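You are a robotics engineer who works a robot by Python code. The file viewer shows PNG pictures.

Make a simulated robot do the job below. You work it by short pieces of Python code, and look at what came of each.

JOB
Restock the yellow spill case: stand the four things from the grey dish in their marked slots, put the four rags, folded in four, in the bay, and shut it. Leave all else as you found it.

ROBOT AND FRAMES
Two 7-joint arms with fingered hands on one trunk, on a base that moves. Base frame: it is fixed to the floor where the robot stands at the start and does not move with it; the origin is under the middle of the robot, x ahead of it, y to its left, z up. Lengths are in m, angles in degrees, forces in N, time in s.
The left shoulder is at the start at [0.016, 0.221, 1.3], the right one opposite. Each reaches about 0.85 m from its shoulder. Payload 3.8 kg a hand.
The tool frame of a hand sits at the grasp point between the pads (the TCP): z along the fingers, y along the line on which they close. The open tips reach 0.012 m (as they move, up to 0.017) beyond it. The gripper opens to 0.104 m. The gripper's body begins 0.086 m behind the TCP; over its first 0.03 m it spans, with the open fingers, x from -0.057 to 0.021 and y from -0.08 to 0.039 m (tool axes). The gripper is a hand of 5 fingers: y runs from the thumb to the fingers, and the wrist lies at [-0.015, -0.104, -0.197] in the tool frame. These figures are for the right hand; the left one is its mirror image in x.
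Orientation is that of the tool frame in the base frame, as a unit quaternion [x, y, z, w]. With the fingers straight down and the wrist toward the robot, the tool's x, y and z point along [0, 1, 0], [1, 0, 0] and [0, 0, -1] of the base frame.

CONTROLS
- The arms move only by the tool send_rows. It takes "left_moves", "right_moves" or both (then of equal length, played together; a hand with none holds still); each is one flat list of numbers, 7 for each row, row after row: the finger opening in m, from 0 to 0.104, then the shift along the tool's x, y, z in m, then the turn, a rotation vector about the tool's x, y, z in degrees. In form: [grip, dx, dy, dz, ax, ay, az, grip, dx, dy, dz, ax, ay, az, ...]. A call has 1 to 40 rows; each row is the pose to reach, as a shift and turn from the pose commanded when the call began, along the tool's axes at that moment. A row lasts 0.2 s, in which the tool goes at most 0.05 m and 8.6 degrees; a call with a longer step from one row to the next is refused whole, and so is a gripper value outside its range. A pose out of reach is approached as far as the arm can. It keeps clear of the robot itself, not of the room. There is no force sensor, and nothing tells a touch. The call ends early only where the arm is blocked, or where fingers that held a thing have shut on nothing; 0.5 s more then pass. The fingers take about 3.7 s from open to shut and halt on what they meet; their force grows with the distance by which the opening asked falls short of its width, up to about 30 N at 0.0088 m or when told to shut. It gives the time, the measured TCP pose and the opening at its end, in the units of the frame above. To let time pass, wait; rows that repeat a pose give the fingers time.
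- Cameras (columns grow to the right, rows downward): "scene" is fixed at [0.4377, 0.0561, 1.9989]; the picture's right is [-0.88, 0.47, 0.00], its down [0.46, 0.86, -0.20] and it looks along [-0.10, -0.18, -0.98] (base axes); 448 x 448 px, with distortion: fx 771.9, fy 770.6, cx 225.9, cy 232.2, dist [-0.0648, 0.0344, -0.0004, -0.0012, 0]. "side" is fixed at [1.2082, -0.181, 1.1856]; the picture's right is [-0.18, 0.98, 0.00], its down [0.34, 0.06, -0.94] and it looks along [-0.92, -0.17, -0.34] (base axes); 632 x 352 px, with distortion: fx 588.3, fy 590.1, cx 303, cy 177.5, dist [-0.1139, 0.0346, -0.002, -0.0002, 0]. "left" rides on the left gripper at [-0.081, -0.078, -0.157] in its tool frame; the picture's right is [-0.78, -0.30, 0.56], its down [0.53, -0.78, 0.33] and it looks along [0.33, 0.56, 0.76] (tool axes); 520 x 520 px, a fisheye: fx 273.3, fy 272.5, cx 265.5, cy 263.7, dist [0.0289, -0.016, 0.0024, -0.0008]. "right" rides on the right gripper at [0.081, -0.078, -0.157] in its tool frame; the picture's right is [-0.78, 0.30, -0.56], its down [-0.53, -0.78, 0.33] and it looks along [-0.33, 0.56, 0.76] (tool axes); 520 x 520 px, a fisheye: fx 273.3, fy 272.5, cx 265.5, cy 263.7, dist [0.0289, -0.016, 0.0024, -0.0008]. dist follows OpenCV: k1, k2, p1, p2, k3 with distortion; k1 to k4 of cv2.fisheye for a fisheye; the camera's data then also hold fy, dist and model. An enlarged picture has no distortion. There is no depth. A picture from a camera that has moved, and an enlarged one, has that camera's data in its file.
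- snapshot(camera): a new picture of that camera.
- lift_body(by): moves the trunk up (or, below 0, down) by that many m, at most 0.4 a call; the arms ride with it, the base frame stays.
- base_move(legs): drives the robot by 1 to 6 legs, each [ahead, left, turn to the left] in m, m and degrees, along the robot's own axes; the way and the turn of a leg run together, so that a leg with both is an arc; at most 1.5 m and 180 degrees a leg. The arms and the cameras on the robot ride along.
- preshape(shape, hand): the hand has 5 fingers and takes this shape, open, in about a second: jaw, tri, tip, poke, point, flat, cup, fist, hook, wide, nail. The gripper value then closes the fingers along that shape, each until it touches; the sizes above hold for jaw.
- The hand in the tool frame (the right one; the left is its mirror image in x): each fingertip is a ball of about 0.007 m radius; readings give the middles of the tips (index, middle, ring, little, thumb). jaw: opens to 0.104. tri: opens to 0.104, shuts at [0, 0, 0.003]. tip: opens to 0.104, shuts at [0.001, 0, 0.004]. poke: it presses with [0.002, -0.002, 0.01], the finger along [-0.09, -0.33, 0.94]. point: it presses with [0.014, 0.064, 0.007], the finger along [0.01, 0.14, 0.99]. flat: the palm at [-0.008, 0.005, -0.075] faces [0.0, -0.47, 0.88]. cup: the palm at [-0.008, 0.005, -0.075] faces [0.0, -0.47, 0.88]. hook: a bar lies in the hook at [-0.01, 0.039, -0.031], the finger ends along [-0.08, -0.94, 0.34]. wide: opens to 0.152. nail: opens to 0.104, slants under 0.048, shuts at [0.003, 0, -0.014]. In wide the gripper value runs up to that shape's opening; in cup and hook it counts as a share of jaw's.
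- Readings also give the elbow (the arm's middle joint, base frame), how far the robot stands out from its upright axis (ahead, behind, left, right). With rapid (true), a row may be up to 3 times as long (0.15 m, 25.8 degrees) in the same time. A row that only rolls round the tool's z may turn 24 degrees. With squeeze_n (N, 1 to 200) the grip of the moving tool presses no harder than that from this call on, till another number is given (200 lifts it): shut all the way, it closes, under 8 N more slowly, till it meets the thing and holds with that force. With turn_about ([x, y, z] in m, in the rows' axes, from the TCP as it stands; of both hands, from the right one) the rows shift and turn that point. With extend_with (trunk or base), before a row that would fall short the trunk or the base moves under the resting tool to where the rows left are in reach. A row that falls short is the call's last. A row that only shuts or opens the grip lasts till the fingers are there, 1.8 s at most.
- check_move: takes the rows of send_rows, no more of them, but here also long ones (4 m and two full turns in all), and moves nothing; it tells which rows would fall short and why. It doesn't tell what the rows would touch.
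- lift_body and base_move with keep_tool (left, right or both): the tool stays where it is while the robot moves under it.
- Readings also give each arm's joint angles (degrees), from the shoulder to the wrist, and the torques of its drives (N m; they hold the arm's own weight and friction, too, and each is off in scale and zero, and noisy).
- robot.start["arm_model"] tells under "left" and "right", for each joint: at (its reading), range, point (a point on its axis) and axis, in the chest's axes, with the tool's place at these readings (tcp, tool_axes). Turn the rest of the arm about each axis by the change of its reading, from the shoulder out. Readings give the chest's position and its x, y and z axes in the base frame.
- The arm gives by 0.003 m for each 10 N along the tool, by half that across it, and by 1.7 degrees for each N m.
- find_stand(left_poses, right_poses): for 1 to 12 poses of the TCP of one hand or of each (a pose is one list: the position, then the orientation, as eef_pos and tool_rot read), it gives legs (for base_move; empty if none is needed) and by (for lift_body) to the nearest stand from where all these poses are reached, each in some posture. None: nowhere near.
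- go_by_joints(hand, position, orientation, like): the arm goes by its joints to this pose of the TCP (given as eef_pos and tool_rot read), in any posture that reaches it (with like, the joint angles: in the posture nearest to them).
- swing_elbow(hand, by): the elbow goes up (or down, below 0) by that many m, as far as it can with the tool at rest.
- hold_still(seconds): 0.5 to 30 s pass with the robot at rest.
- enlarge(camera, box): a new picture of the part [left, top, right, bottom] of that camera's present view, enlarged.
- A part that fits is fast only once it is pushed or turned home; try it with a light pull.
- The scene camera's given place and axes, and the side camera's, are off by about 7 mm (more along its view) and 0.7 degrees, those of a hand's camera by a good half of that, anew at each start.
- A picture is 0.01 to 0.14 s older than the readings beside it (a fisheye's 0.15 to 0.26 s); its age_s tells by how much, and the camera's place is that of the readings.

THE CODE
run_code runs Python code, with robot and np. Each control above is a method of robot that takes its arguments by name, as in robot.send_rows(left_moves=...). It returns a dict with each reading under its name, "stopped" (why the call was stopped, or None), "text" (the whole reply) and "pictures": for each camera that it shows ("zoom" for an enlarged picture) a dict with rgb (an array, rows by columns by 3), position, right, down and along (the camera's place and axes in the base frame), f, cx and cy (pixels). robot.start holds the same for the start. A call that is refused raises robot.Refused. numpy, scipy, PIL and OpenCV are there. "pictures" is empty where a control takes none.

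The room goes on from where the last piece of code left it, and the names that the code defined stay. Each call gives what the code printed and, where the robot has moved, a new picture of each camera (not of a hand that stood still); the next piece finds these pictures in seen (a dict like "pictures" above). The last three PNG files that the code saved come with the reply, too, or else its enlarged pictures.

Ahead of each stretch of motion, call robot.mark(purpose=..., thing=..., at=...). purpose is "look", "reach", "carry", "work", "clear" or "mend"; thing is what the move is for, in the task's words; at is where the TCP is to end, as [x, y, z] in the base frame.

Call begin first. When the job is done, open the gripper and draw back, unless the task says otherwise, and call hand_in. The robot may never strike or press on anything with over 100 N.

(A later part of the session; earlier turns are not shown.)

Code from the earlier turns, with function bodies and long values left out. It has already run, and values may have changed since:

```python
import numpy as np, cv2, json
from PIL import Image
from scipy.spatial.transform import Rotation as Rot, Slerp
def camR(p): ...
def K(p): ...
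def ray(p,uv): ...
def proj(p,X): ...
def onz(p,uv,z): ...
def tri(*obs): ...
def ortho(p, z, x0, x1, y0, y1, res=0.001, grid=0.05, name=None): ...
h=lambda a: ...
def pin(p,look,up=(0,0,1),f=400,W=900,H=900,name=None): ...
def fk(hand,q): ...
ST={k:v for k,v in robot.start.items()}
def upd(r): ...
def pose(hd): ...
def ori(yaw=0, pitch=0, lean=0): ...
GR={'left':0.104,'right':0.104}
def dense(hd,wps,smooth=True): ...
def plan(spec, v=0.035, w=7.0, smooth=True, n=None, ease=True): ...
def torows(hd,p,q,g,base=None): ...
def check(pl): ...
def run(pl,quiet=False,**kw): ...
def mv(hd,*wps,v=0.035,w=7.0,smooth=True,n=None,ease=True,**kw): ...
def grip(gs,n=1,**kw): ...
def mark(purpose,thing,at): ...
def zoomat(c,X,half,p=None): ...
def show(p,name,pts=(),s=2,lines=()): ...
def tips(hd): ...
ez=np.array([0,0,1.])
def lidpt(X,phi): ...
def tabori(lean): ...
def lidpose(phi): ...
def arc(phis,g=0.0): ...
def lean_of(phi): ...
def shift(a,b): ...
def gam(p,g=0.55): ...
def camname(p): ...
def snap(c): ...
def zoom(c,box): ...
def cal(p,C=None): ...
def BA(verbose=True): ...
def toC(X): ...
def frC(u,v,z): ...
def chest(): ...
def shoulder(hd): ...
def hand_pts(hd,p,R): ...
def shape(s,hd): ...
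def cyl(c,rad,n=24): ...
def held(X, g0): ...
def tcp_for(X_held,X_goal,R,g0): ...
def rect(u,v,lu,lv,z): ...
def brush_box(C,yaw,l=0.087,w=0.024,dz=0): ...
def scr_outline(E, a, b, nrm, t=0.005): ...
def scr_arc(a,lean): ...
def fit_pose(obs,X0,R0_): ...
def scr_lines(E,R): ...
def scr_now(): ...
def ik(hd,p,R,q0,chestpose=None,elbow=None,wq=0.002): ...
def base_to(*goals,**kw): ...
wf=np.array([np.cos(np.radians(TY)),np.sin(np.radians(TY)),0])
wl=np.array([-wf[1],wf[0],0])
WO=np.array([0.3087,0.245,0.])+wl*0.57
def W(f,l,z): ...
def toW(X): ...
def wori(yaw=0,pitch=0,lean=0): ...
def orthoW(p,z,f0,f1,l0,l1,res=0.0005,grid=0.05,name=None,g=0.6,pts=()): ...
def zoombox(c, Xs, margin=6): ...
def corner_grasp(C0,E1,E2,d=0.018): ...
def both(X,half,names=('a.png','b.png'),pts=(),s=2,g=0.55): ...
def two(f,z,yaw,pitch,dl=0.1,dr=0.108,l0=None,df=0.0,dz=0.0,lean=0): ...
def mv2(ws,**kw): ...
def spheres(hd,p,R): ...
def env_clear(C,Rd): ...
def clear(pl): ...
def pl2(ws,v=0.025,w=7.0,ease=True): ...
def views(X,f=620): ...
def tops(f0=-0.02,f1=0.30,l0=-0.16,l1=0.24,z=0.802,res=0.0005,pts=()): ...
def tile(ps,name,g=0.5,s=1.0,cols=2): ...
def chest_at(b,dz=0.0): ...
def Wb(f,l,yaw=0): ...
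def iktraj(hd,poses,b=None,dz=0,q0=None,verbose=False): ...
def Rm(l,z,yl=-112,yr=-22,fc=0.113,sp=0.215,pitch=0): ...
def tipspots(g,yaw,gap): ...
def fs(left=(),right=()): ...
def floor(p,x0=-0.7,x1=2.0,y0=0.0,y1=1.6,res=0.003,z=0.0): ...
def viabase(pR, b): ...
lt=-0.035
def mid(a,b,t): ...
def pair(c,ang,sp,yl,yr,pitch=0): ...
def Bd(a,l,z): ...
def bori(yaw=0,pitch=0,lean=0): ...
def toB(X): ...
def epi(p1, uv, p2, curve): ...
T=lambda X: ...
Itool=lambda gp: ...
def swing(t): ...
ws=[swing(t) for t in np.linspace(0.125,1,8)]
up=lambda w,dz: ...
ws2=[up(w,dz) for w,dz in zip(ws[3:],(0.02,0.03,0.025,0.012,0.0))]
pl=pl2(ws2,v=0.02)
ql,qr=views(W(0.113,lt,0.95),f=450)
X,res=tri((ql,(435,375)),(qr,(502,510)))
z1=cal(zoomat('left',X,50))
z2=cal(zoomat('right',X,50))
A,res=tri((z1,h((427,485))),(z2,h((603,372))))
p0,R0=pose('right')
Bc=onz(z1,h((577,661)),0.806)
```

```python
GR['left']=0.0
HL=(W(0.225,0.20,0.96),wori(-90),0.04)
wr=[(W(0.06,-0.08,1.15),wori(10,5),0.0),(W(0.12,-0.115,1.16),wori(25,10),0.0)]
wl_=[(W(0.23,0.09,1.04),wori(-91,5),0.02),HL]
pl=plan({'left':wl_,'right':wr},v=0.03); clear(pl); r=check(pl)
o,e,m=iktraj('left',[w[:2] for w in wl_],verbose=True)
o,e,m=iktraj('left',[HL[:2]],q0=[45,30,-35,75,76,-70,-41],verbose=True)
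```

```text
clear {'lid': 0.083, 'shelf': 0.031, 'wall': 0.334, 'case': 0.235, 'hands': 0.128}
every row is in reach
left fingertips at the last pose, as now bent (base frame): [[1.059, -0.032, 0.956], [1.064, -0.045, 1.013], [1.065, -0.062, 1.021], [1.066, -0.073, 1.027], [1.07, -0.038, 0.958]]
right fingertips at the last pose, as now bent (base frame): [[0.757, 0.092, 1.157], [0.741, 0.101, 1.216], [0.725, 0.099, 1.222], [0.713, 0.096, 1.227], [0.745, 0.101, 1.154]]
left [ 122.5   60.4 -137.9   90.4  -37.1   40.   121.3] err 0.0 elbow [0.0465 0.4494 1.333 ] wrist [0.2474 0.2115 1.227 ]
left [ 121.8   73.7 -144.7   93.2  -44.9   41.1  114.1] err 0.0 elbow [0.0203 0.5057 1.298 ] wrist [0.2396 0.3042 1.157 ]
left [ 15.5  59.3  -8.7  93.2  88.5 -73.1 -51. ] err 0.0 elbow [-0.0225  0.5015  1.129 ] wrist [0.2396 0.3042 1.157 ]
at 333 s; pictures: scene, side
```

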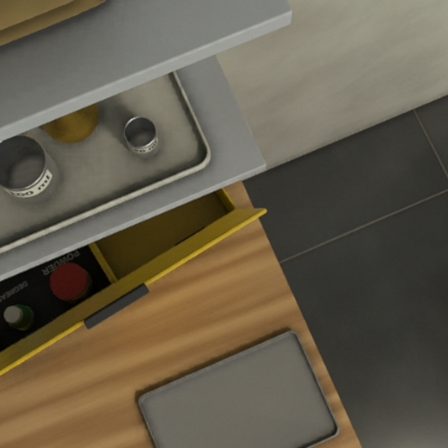

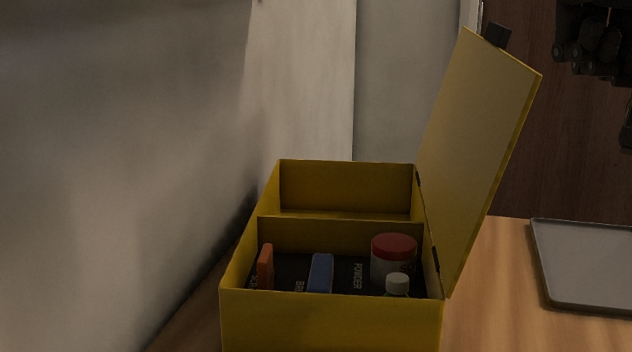

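```python
def jpath(hd,q0,q1,n=21,cp=None):
    c,Rc=cp or chest(); P=[];Q=[];E=[]
    for t in np.linspace(0,1,n):
        pts,ax,tc,Rm_=fk(hd,np.array(q0)*(1-t)+np.array(q1)*t); P.append(c+Rc@tc); Q.append(Rot.from_matrix(Rc@Rm_)); E.append(c+Rc@pts[3])
    return np.array(P),Rot.concatenate(Q),np.array(E)
q0=ST['left_joint angles']
for Hp in [(W(0.225,0.20,0.96),wori(-90)),(W(0.15,0.22,1.0),wori(-80))]:
    q1=ik('left',*Hp,[30,40,-30,85,80,-70,-45])[0]
    P,Q,E=jpath('left',q0,q1); clear({'left':(P,Q,None)}); print(q1,toW(P[::4]),toW(E[::4]))
Hs=(W(0.13,0.24,1.03),wori(-80)); qs=ik('left',*Hs,q0)[0]; print(qs)
q1=ik('left',*HL[:2],[30,40,-30,85,80,-70,-45])[0]
P,Q,E=jpath('left',qs,q1); clear({'left':(P,Q,None)}); print(q1,toW(P[::4]))
```

```text
clear {'lid': 0.016, 'shelf': 0.029, 'wall': 0.262, 'case': 0.185, 'hands': 0.067}
[ 16.   60.7 -10.4  93.2  89.9 -71.9 -50.9] [[ 0.2432 -0.0346  1.0903]
 [ 0.2485 -0.1233  1.1248]
 [ 0.3182 -0.0939  1.1138]
 [ 0.3504  0.005   1.0351]
 [ 0.3054  0.1123  0.9657]
 [ 0.2244  0.2     0.9598]] [[ 0.0681  0.3561  1.3442]
 [ 0.0768  0.3633  1.2755]
 [ 0.068   0.3857  1.2145]
 [ 0.0454  0.4201  1.1679]
 [ 0.0139  0.4617  1.1406]
 [-0.0206  0.5046  1.1345]]
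clear {'lid': 0.038, 'shelf': 0.029, 'wall': 0.333, 'case': 0.215, 'hands': 0.003}
[ -5.8  44.6  21.  118.5  73.3 -86.2 -34.2] [[ 0.2432 -0.0346  1.0903]
 [ 0.1801 -0.1683  1.1332]
 [ 0.214  -0.1675  1.1548]
 [ 0.2528 -0.0742  1.0973]
 [ 0.2274  0.0657  1.0256]
 [ 0.1503  0.2204  1.    ]] [[ 0.0681  0.3561  1.3442]
 [ 0.078   0.3463  1.2614]
 [ 0.0631  0.3603  1.1812]
 [ 0.0256  0.396   1.1152]
 [-0.0299  0.4481  1.0747]
 [-0.0955  0.5078  1.0683]]
[ 107.9  104.6 -111.5  124.   -78.2   54.3  148.1]
clear {'lid': 0.237, 'shelf': -0.015, 'wall': 0.257, 'case': 0.304, 'hands': 0.163}
[ 16.   60.7 -10.4  93.2  89.9 -71.9 -50.9] [[0.1306 0.2401 1.0304]
 [0.1904 0.1335 1.1295]
 [0.2857 0.0912 1.2097]
 [0.368  0.1259 1.1751]
 [0.3452 0.1749 1.0458]
 [0.2244 0.2    0.9598]]
at 333 s; pictures: none, as the robot has not moved
```

```python
mark('mend','purple rag',wr[-1][0]); run(pl)
ql,qr=views(wr[-1][0]-ez*0.2,f=520)
```

```text
left rows 11 at [ 1.0605 -0.036   0.9603] err mm [ 0.3 -0.2  0.3] deg 0.3 grip 0.0397 elbow [1.3901, 0.151, 1.274] q [104.8, 77.9, -123.2, 93.1, -53.6, 45.1, 118.5]
right rows 11 at [0.7538 0.0923 1.1601] err mm [0.1 0.3 0.1] deg 0.2 grip 0.0 elbow [0.63, 0.5179, 1.22] q [78.6, 25.1, -60.7, 86.4, 78.2, -65.1, -3.8]
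at 337 s; pictures: scene, right, left, side, a.png, b.png
```

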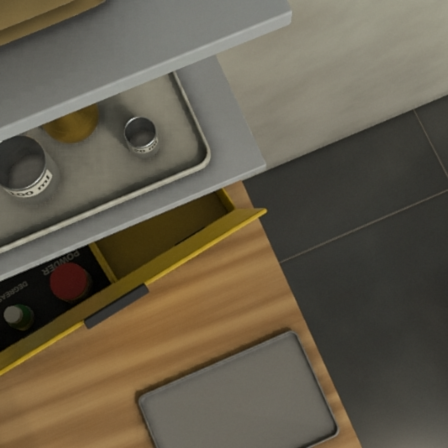

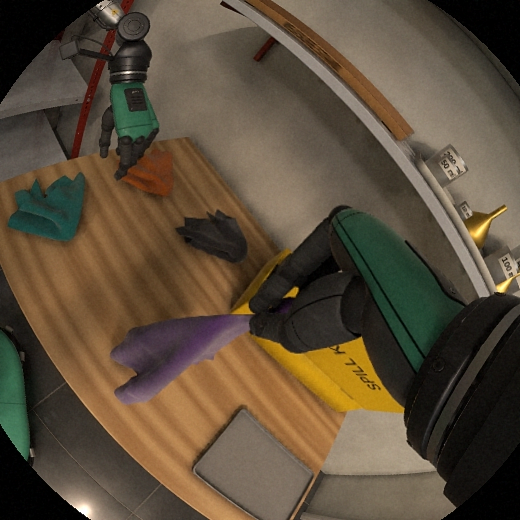

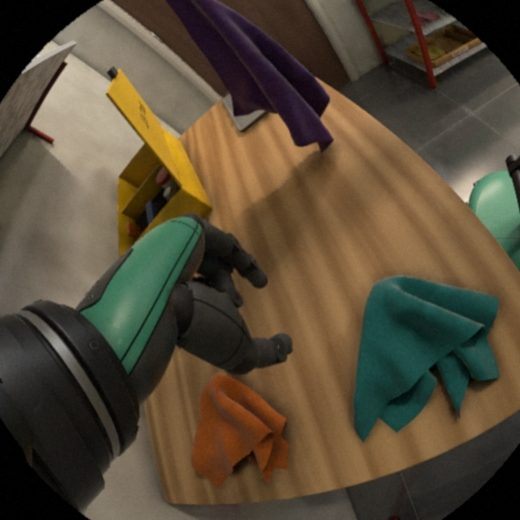

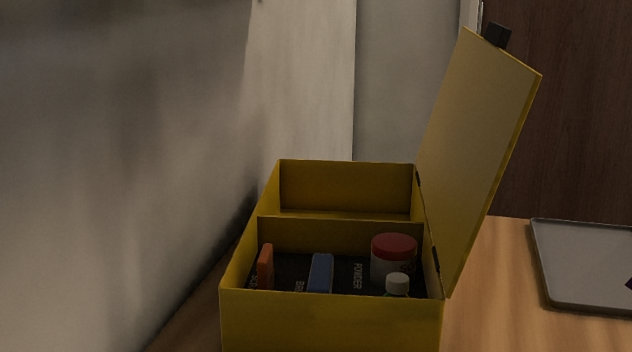

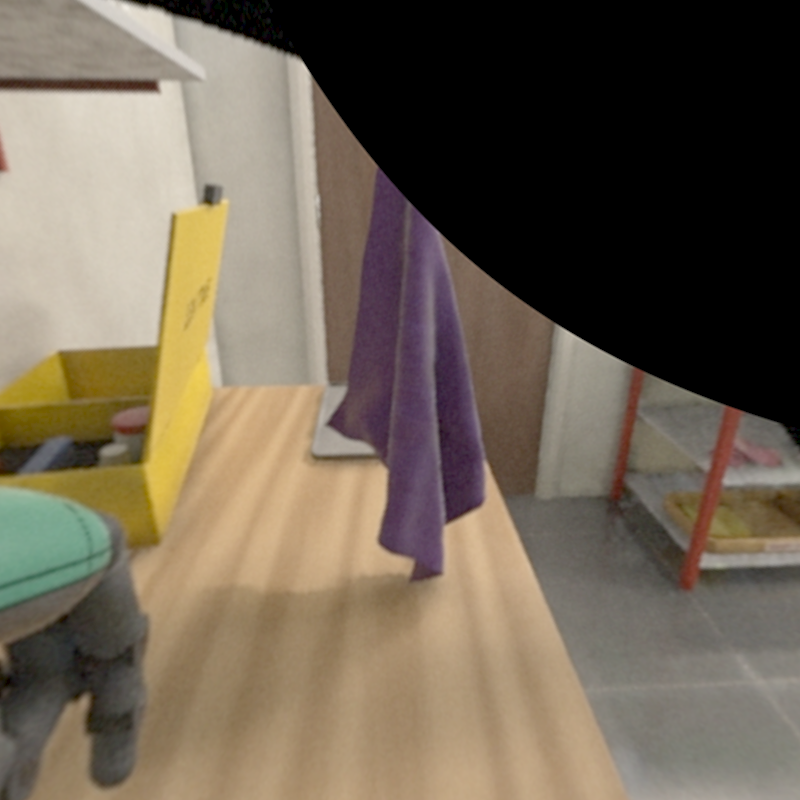

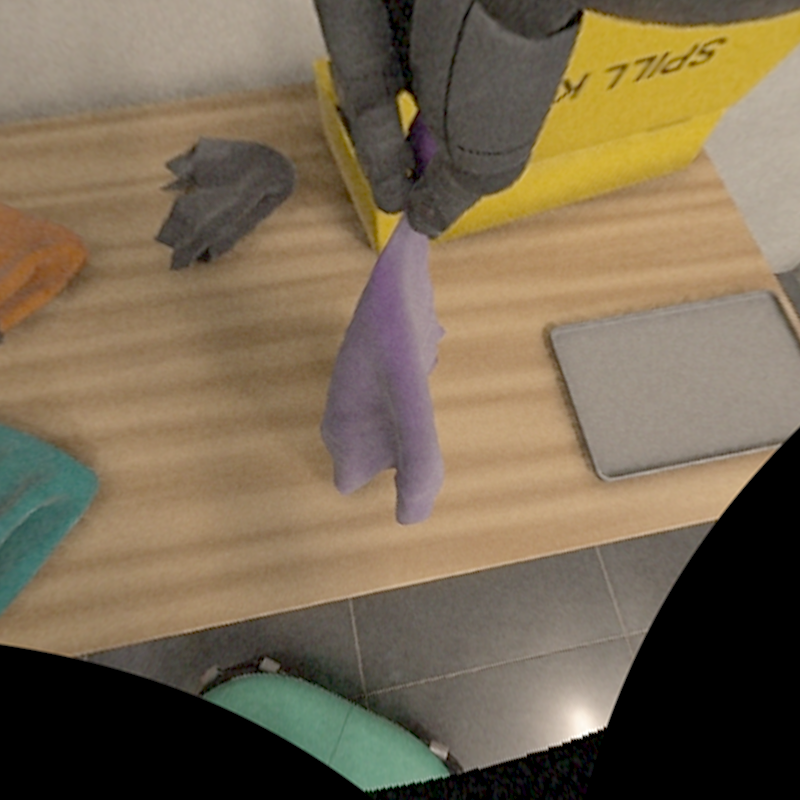

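```python
wr=[(W(0.115,-0.09,1.10),wori(25,10),0.0),(W(0.085,0.02,0.99),wori(22,8),0.0),(W(0.05,0.125,0.905),wori(20,5),0.0)]
pl=plan({'right':wr},v=0.025); c=clear(pl)
if c['hands']>0.02:
    mark('mend','purple rag',wr[-1][0]); run(pl)
sl,sr=tops(f0=-0.03,f1=0.32,l0=-0.2,l1=0.22)
```

```text
clear {'lid': 0.127, 'shelf': 0.18, 'wall': 0.481, 'case': 0.277, 'hands': 0.115}
right rows 16 at [0.9982 0.1455 0.9051] err mm [0.  1.3 0.1] deg 0.4 grip 0.0 elbow [0.724, 0.497, 1.0871] q [52.7, 8.4, -83.9, 97.8, 27.6, -59.1, 37.1]
at 342 s; pictures: scene, right, side, a.png, b.png
```

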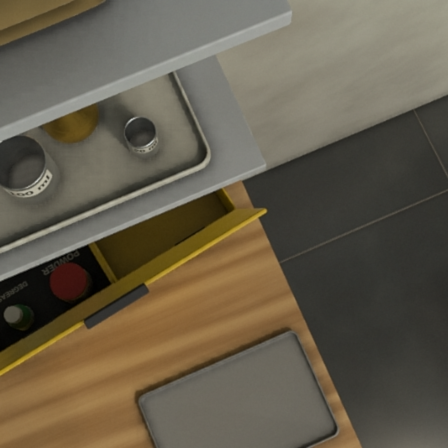

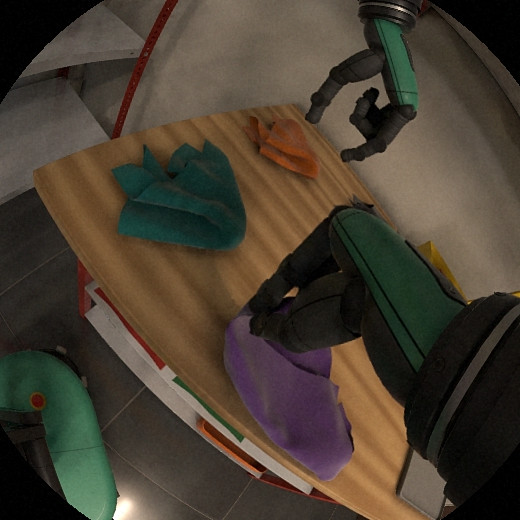

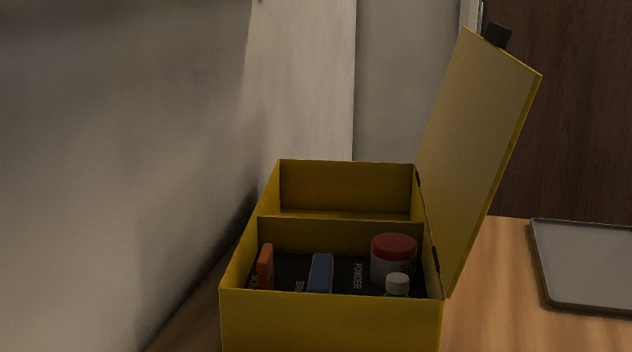

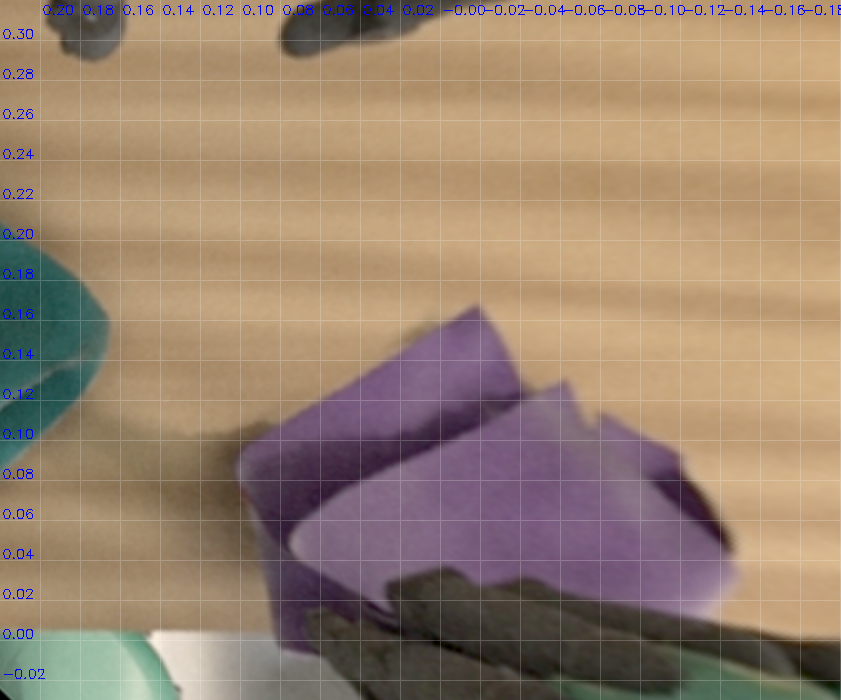

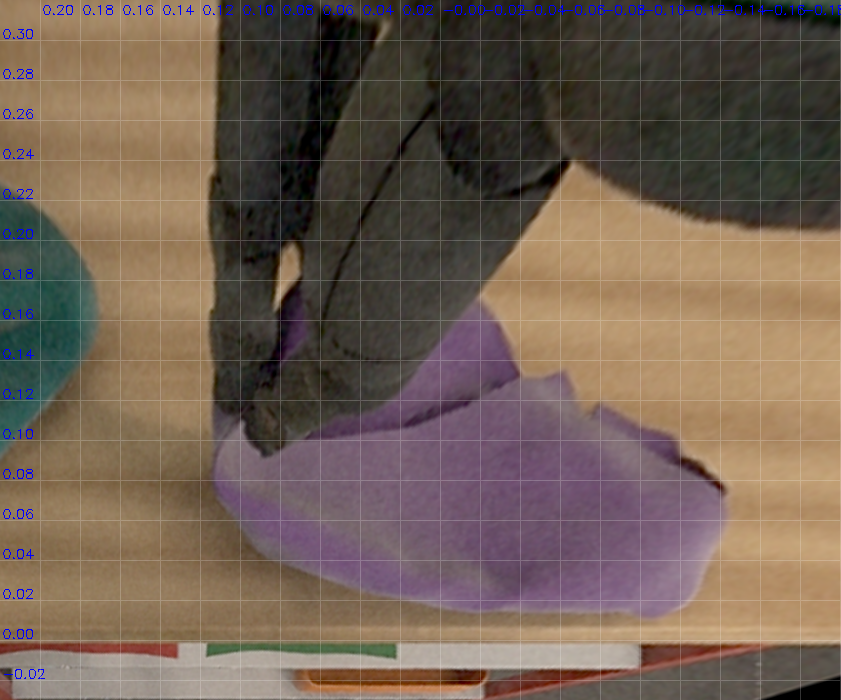

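```python
gA=W(0.135,0.014,0.8135); RA=wori(-95,0,12)
pl=plan({'left':[(W(0.19,0.10,0.91),wori(-93,0,10),0.038),(W(0.148,0.025,0.86),RA,0.038)],'right':[(W(0.02,0.13,0.9),wori(20,17),0.0),(W(-0.002,0.132,0.89),wori(20,27),0.0)]},v=0.025)
c=clear(pl); clear({'left':(np.array([gA]),Rot.concatenate([RA]),None),'right':(pl['right'][0][-1:],pl['right'][1][-1:],None)}); r=check(pl)
if c['hands']>0.02 and 'every row' in r['text']:
    mark('reach','purple rag corner',gA); run(pl)
zA=cal(zoomat('left',gA,70)); zA2=cal(zoomat('right',gA,70))
a=orthoW(zA,0.804,0.08,0.20,-0.06,0.08,res=0.00025,grid=0.02,g=0.5,pts=tipspots(gA,-95,0.038)); b=orthoW(zA2,0.804,0.08,0.20,-0.06,0.08,res=0.00025,grid=0.02,g=0.5,pts=tipspots(gA,-95,0.038))
Image.fromarray(np.hstack([a,b])).save('a.png'); tile([zA,zA2],'b.png')
```

```text
clear {'lid': 0.157, 'shelf': 0.09, 'wall': 0.35, 'case': 0.172, 'hands': 0.071}
clear {'lid': 0.169, 'shelf': 0.234, 'wall': 0.395, 'case': 0.174, 'hands': 0.04}
every row is in reach
left fingertips at the last pose, as now bent (base frame): [[0.865, 0.058, 0.855], [0.893, 0.034, 0.903], [0.893, 0.016, 0.908], [0.893, 0.003, 0.912], [0.92, 0.049, 0.856]]
right fingertips at the last pose, as now bent (base frame): [[1.012, 0.194, 0.887], [0.992, 0.22, 0.939], [0.976, 0.221, 0.945], [0.963, 0.221, 0.949], [1.001, 0.202, 0.881]]
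left rows 10 at [0.8917 0.0526 0.8586] err mm [ 0.4 -1.2 -1.4] deg 0.4 grip 0.0388 elbow [1.234, 0.1031, 1.2291] q [84.9, 44.9, -118.2, 76.3, -40.1, 36.5, 121.6]
right rows 10 at [1.0092 0.1947 0.8893] err mm [ 0.2 -0.9 -0.7] deg 0.2 grip 0.0 elbow [0.7149, 0.602, 1.035] q [34.3, 22.8, -85.2, 111.4, -11.8, -40.7, 52.7]
at 349 s; pictures: scene, right, left, side, a.png, b.png
```

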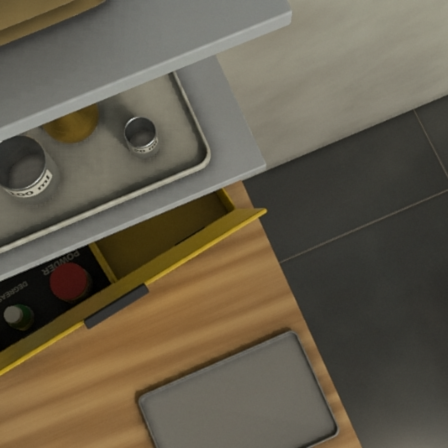

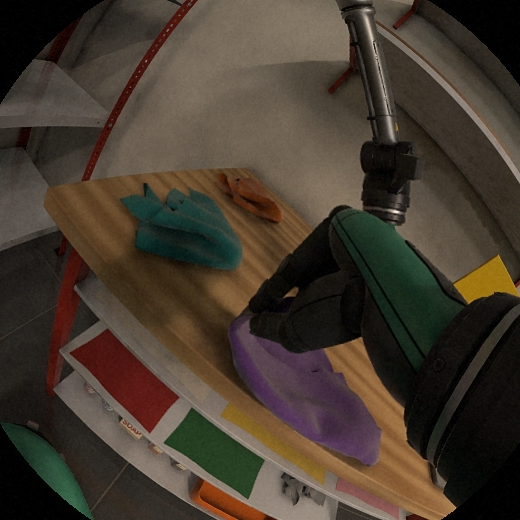

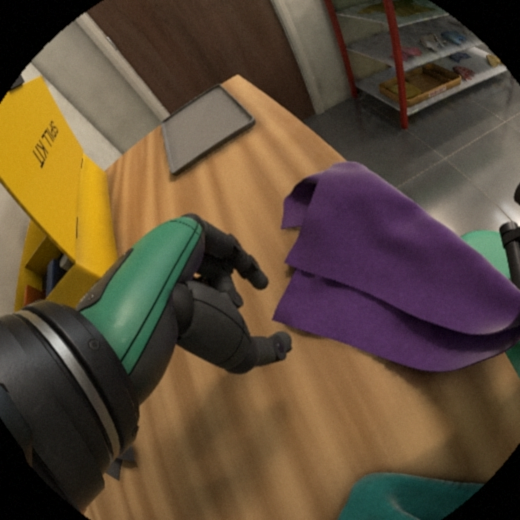

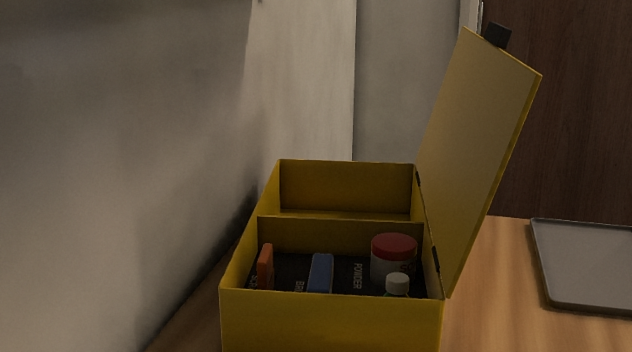

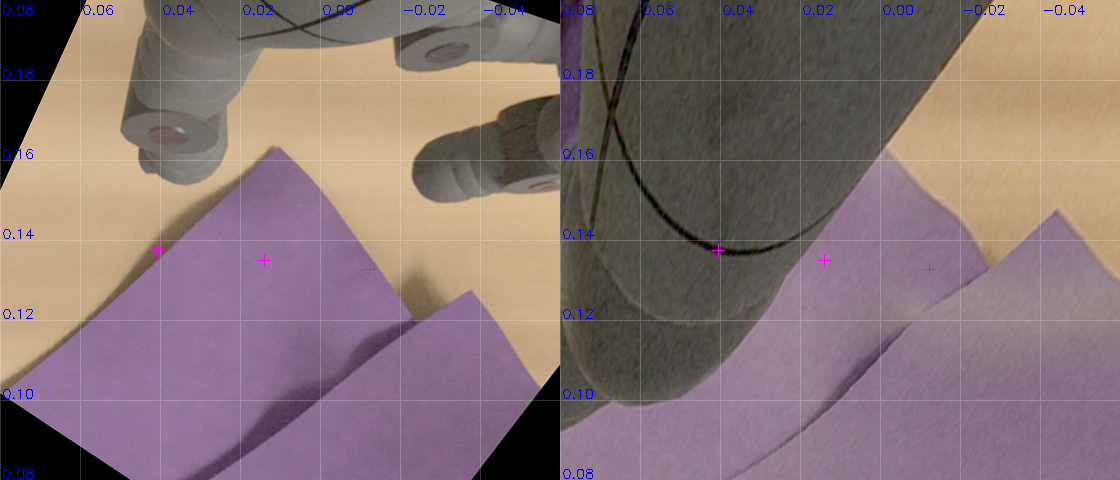

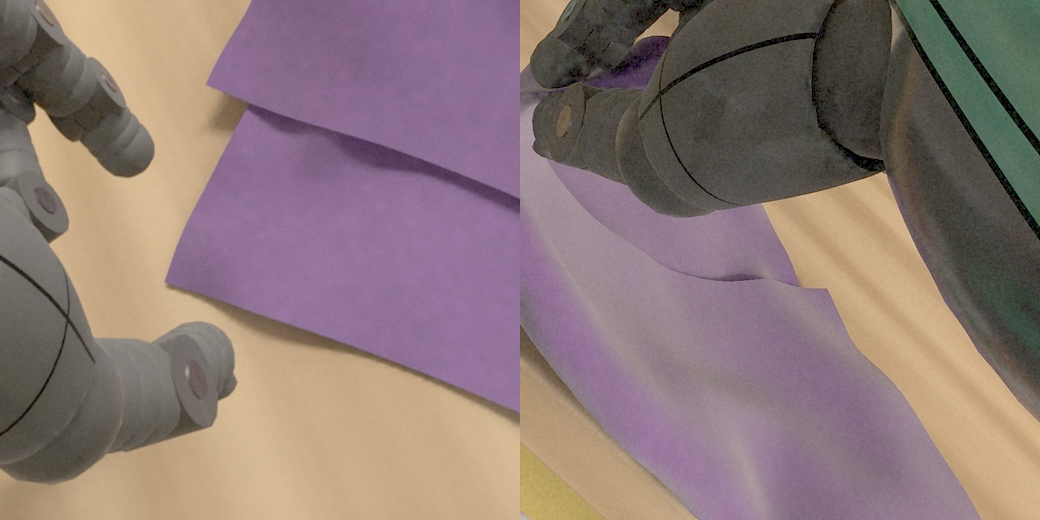

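```python
gA=W(0.129,0.0135,0.8135)
mv('left',(gA+ez*0.018,RA,0.038),(gA,RA,0.038),v=[0.02,0.01])
print(toW(tips('left')[[0,4]]))
grip({'left':0.0},n=1,squeeze_n=5)
z0=cal(zoomat('left',gA,50))
mv('left',(gA+ez*0.02,RA,0.0),(W(0.155,0.03,0.875),RA,0.0),v=[0.012,0.025])
z1=cal(zoomat('left',pose('left')[0],70)); tile([z0,z1],'a.png')
```

```text
left rows 5 at [0.8812 0.0737 0.814 ] err mm [0.  0.1 0.5] deg 0.1 grip 0.0389 elbow [1.2161, 0.108, 1.202] q [78.5, 40.8, -116.9, 72.6, -39.3, 32.8, 118.7]
[[ 0.1263 -0.0124  0.8103]
 [ 0.1308  0.0404  0.8108]]
{'left': 0.0}
left rows 5 at [0.8958 0.0466 0.8745] err mm [ 0.1  0.1 -0.5] deg 0.1 grip 0.0 elbow [1.24, 0.1021, 1.2371] q [86.7, 46.3, -118.0, 77.1, -40.5, 38.5, 121.9]
at 359 s; pictures: scene, left, side, a.png
```

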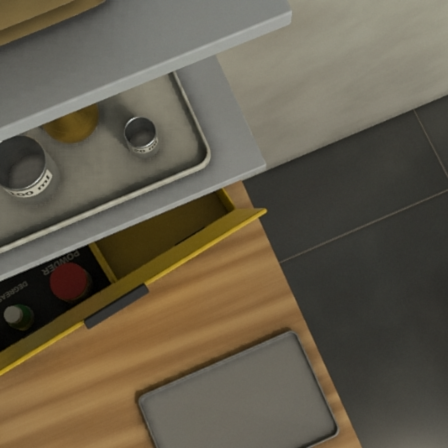

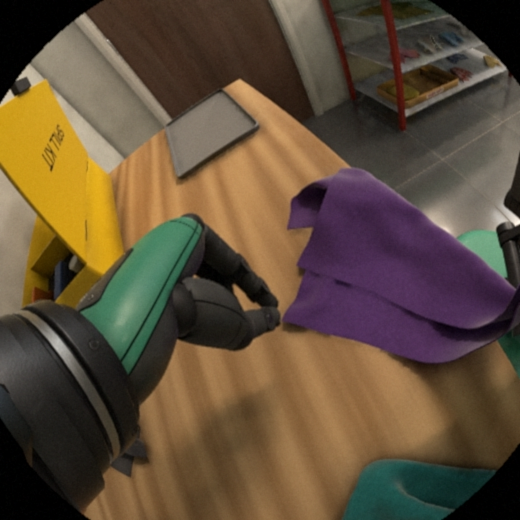

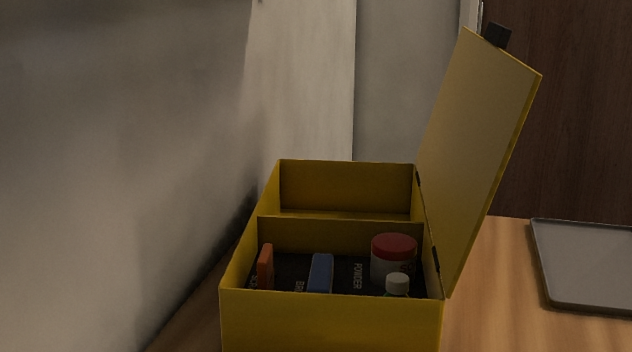

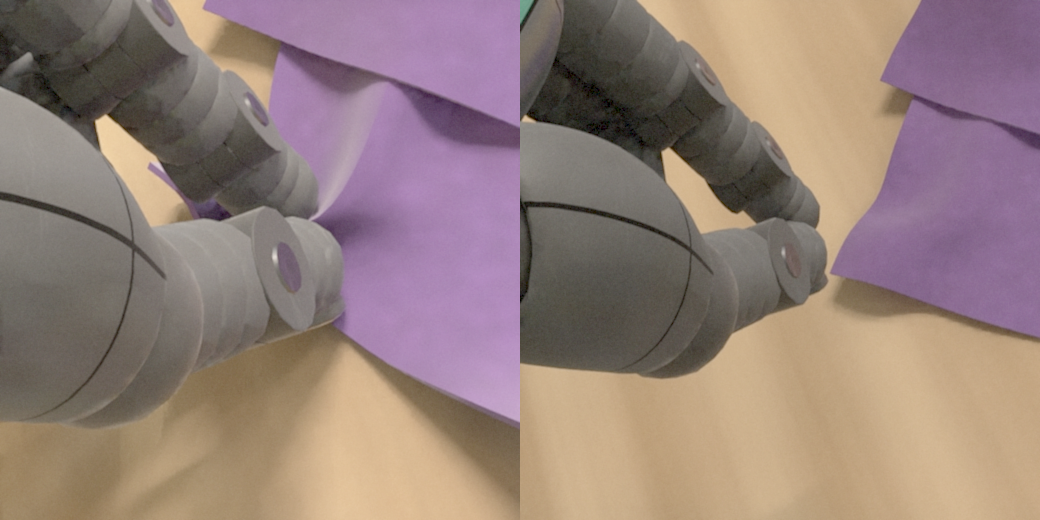

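```python
zA=cal(zoomat('left',gA,70))
orthoW(zA,0.804,0.07,0.19,-0.06,0.09,res=0.0002,grid=0.02,g=0.5,name='a.png',pts=tipspots(W(0.122,0.018,0.81),-92,0.044))
X,r_=tri((z0,(205,9)),(z1,(881-520,80))); print('C tip',toW(X),r_)
```

```text
C tip [ 0.1237 -0.0254  0.8141] [0.0001 0.0001]
at 362 s; pictures: a.png
```

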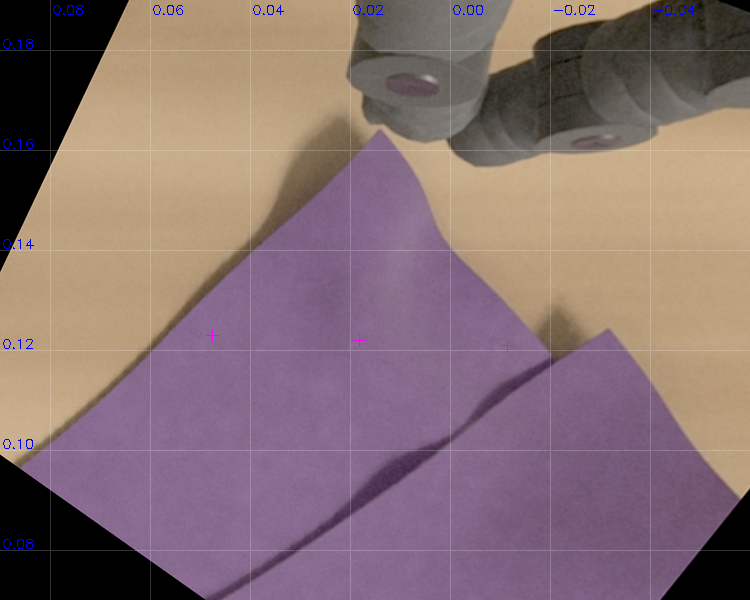

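```python
gA=W(0.124,0.019,0.8115); RA=wori(-89,0,8)
mark('mend','purple rag corner',gA)
pl=plan({'left':[(gA+ez*0.025+wf*0.005,RA,0.043),(gA,RA,0.043)]},v=[0.02,0.01]); c=clear(pl); run(pl)
print(toW(tips('left')[[0,4]]))
grip({'left':0.0},n=1,squeeze_n=6)
print(toW(tips('left')[[0,4]]),ST['left_fingertips'])
z0=cal(zoomat('left',gA,36)); show(gam(z0,0.5),'a.png')
```

```text
clear {'lid': 0.154, 'shelf': 0.175, 'wall': 0.379, 'case': 0.173, 'hands': 0.008}
left rows 10 at [0.886  0.0781 0.814 ] err mm [-1.  -0.1  2.5] deg 0.2 grip 0.0419 elbow [1.229, 0.1051, 1.219] q [83.0, 43.4, -123.5, 81.8, -45.4, 20.4, 129.2]
[[ 0.1238 -0.0106  0.8104]
 [ 0.1241  0.0469  0.8107]]
{'left': 0.0}
[[0.1226 0.0117 0.8094]
 [0.1235 0.0273 0.8113]] [[-0.001, 0.0064, 0.0051], [0.0076, -0.0043, -0.0522], [0.0254, -0.0069, -0.0599], [0.0357, -0.0066, -0.0658], [-0.0001, -0.0092, 0.0031]]
at 368 s; pictures: scene, left, side, a.png
```

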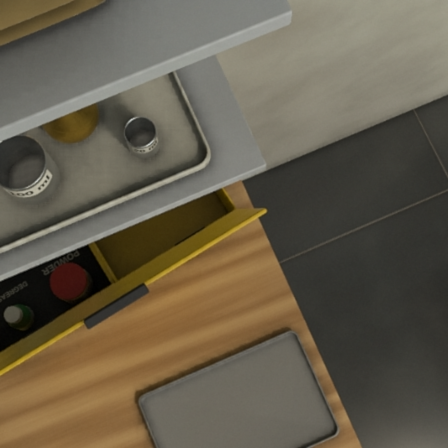

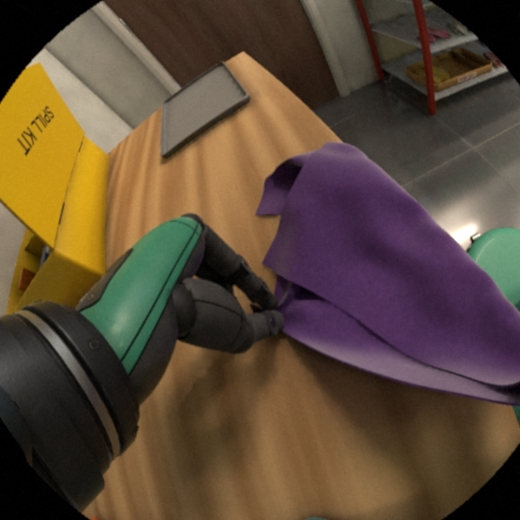

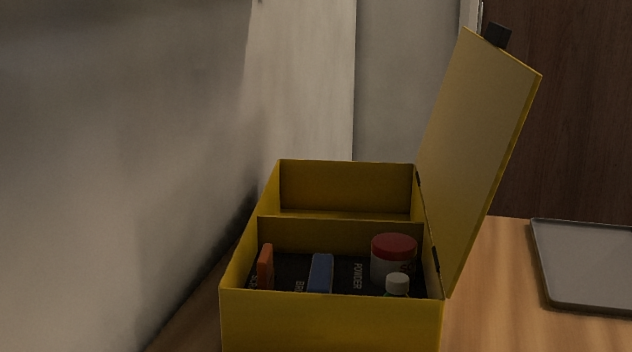

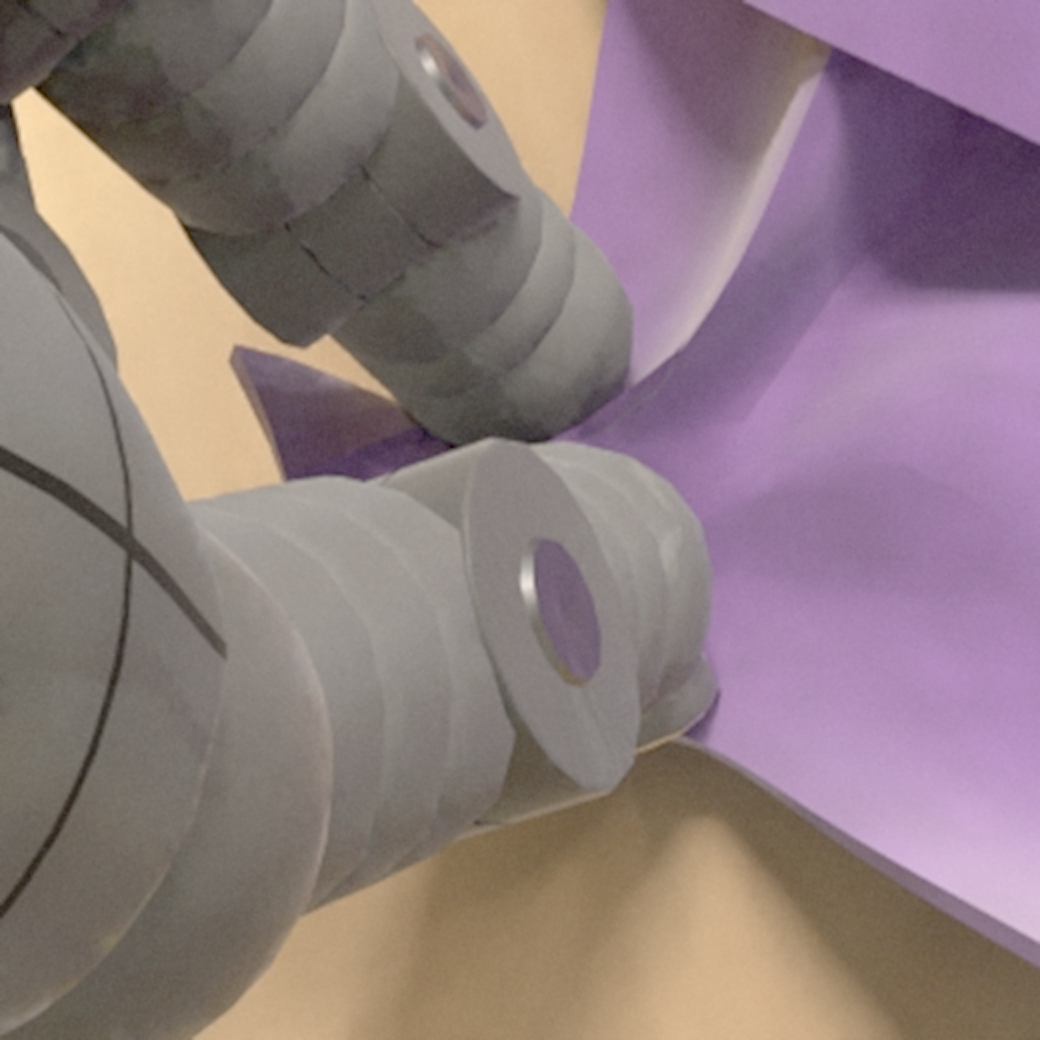

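```python
pl=plan({'left':[(gA+ez*0.02+wl*0.003,wori(-89,0,13),0.0),(W(0.13,0.035,0.87),wori(-90,0,24),0.0)]},v=[0.01,0.02]); c=clear(pl)
mark('work','purple rag',W(0.13,0.035,0.87)); run(pl)
z1=cal(zoomat('left',pose('left')[0],45)); show(gam(z1,0.5),'a.png')
```

```text
clear {'lid': 0.17, 'shelf': 0.187, 'wall': 0.371, 'case': 0.184, 'hands': 0.013}
left rows 5 at [0.9038 0.0707 0.8671] err mm [ 1.2 -0.3 -2.9] deg 0.3 grip 0.0 elbow [1.2439, 0.105, 1.2181] q [81.3, 46.8, -114.3, 74.2, -33.9, 43.8, 124.3]
at 370 s; pictures: scene, left, side, a.png
```

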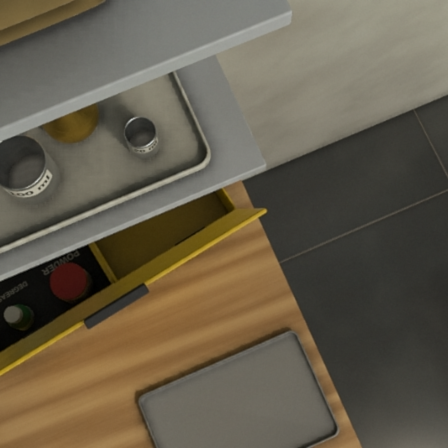

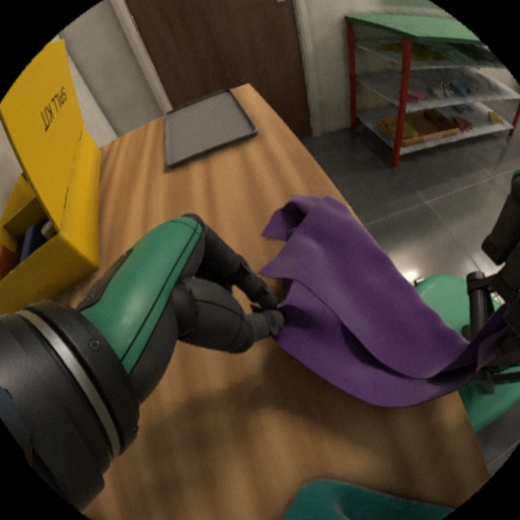

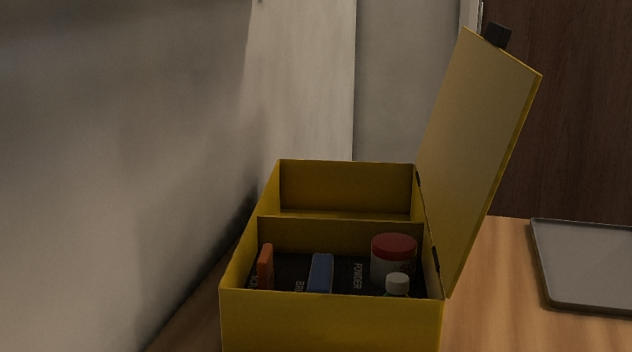

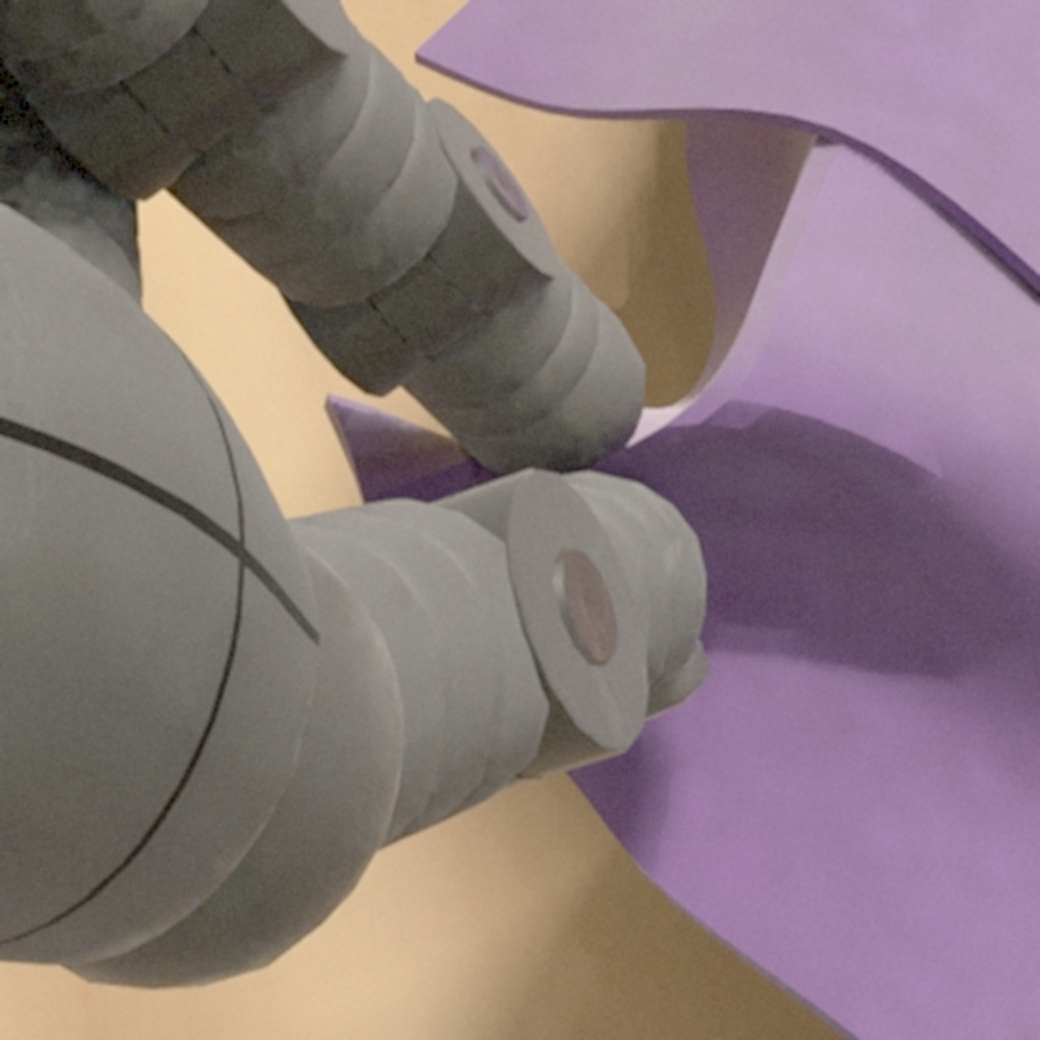

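```python
def tilt(R,a): return Rot.from_rotvec(wf*np.radians(a))*R   # a>0: the hand's body tips toward -l
print(toW(WO+tilt(wori(0),30).apply([0,0,-0.1])))
def RM(l,z,yl=-62,yr=-7,tl=0,tr=0,fc=0.113,sp=0.19,dl=0.0,dz=0.0):
    return (W(fc+sp/2,l+dl,z+dz),tilt(wori(yl),tl),0.0),(W(fc-sp/2,l,z),tilt(wori(yr),tr),0.0)
lt=-0.035
lift=[((W(0.175,0.02,0.95),wori(-80,0,15),0.0),(W(0.01,0.085,0.96),wori(10,15),0.0)),
      ((W(0.20,-0.015,1.04),wori(-68,0,4),0.0),(W(0.017,0.01,1.04),wori(0,5),0.0)),RM(lt,1.085,tl=-10)]
lay=[RM(lt+0.015,1.045,tl=-10),RM(lt+0.10,0.975,tl=-10),RM(lt+0.195,0.905,tl=-5,yr=-10)]
fold=[RM(lt+0.15,0.905,tl=5,yr=-14),RM(lt+0.09,0.875,tl=15,yr=-18,dl=0.01),RM(lt+0.045,0.828,tl=25,yr=-20,dl=0.02)]
for i,hd in enumerate(('left','right')):
    o,e,m=iktraj(hd,[w[i][:2] for w in lift+lay+fold],verbose=True)
pl=pl2(lift+lay+fold,v=0.03); clear(pl); r=check(pl)
```

```text
[-0.     -0.05    0.0866]
left [  99.1   50.7 -122.7   85.   -44.7   34.9  144.5] err 0.0 elbow [0.0719 0.3901 1.28  ] wrist [0.221  0.1344 1.137 ]
left [ 127.6   37.3 -147.    93.1  -49.1   22.4  172. ] err 0.0002 elbow [0.0519 0.3486 1.391 ] wrist [0.188  0.0928 1.236 ]
left [ 131.2   39.1 -147.    94.3  -44.8   16.5  172. ] err 0.0044 elbow [0.0459 0.3622 1.401 ] wrist [0.1894 0.1    1.261 ]
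left [ 126.7   42.  -147.    95.5  -49.2   12.9  172. ] err 0.0046 elbow [0.0542 0.3708 1.38  ] wrist [0.1893 0.116  1.221 ]
left [ 120.5   59.  -147.   101.9  -66.    10.4  172. ] err 0.0035 elbow [0.0499 0.4437 1.327 ] wrist [0.185  0.2019 1.15  ]
left [ 114.1   72.1 -147.   103.2  -81.5   12.3  172. ] err 0.0007 elbow [0.0258 0.4981 1.287 ] wrist [0.1744 0.2773 1.092 ]
left [ 113.2   55.6 -147.    95.5  -71.1   18.1  172. ] err 0.0074 elbow [0.0603 0.4254 1.312 ] wrist [0.1986 0.2069 1.108 ]
left [ 106.5   35.8 -147.    81.1  -60.4   23.5  172. ] err 0.0113 elbow [0.0756 0.3252 1.308 ] wrist [0.2121 0.1187 1.09  ]
left [  95.4   18.8 -147.    60.8  -54.7   33.   172. ] err 0.0132 elbow [0.063  0.2381 1.263 ] wrist [0.214  0.0386 1.049 ]
right [ 44.1  20.4 -77.9 119.1  10.2 -66.3  47.5] err 0.0 elbow [-0.3447 -0.205   1.065 ] wrist [-0.1373  0.0439  1.124 ]
right [ 53.8  20.3 -64.9 119.9  30.1 -85.5  45.5] err 0.0 elbow [-0.316  -0.2269  1.106 ] wrist [-0.1047 -0.0048  1.227 ]
right [ 59.3  20.  -57.8 116.9  38.6 -95.2  45.9] err 0.0 elbow [-0.3023 -0.2359  1.131 ] wrist [-0.0872 -0.0377  1.282 ]
right [ 55.7  19.9 -62.2 116.6  33.6 -91.6  47.8] err 0.0 elbow [-0.3098 -0.2295  1.114 ] wrist [-0.0873 -0.0226  1.242 ]
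right [ 50.6  10.3 -73.9 111.1  20.8 -89.1  56.1] err 0.0 elbow [-0.2913 -0.18    1.084 ] wrist [-0.0876  0.0626  1.172 ]
right [ 44.6  -3.7 -84.7  96.7   8.8 -86.8  66.5] err 0.0 elbow [-0.2728 -0.1054  1.06  ] wrist [-0.0879  0.1628  1.102 ]
right [ 44.8   2.2 -82.3 100.6   9.2 -87.4  67.2] err 0.0 elbow [-0.2868 -0.1325  1.059 ] wrist [-0.0872  0.1258  1.102 ]
right [ 43.6  10.3 -80.9 101.3   8.8 -82.4  68.1] err 0.0 elbow [-0.3135 -0.1646  1.055 ] wrist [-0.0863  0.0727  1.072 ]
right [ 41.8  15.4 -81.2  97.1   7.4 -74.   68.9] err 0.0 elbow [-0.3354 -0.1812  1.051 ] wrist [-0.0853  0.0317  1.025 ]
clear {'lid': 0.088, 'shelf': 0.099, 'wall': 0.369, 'case': 0.133, 'hands': 0.05}
every row is in reach
left fingertips at the last pose, as now bent (base frame): [[0.888, -0.008, 0.82], [0.871, -0.011, 0.883], [0.877, -0.025, 0.893], [0.88, -0.036, 0.9], [0.9, -0.003, 0.828]]
right fingertips at the last pose, as now bent (base frame): [[0.888, 0.183, 0.825], [0.878, 0.191, 0.885], [0.865, 0.2, 0.892], [0.854, 0.206, 0.897], [0.886, 0.198, 0.824]]
at 370 s; pictures: scene, side
```

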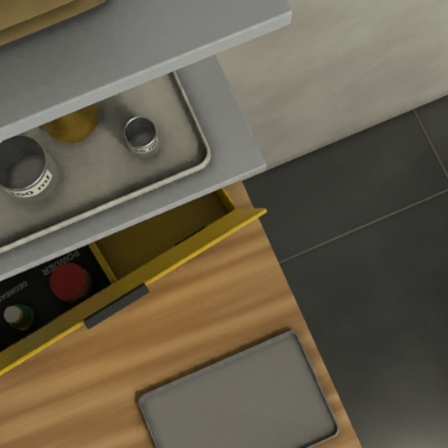

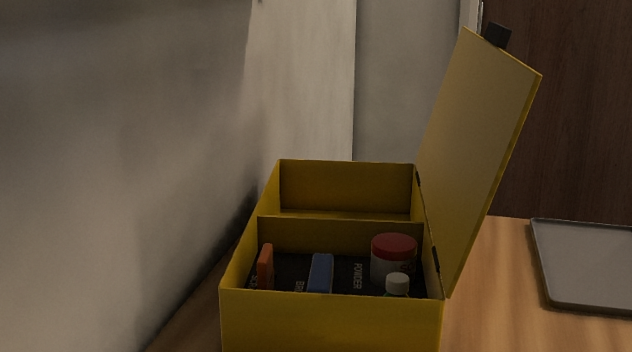

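```python
pl=pl2(lift,v=0.028); mark('work','purple rag',lift[-1][1][0]); run(pl)
ql,qr=views(W(0.113,lt,0.95),f=450)
```

```text
left rows 11 at [ 0.8255 -0.0027  1.0841] err mm [-1.5 -1.1 -0.9] deg 0.4 grip 0.0 elbow [1.1491, 0.2019, 1.0609] q [39.2, 12.6, -6.2, 97.1, -145.0, 88.8, 170.0]
right rows 11 at [0.8402 0.1892 1.0853] err mm [-0.7  1.3  0.3] deg 0.4 grip 0.0 elbow [0.66, 0.5249, 1.1351] q [60.1, 21.0, -58.5, 117.4, 39.6, -94.5, 47.0]
at 376 s; pictures: scene, right, left, side, a.png, b.png
```

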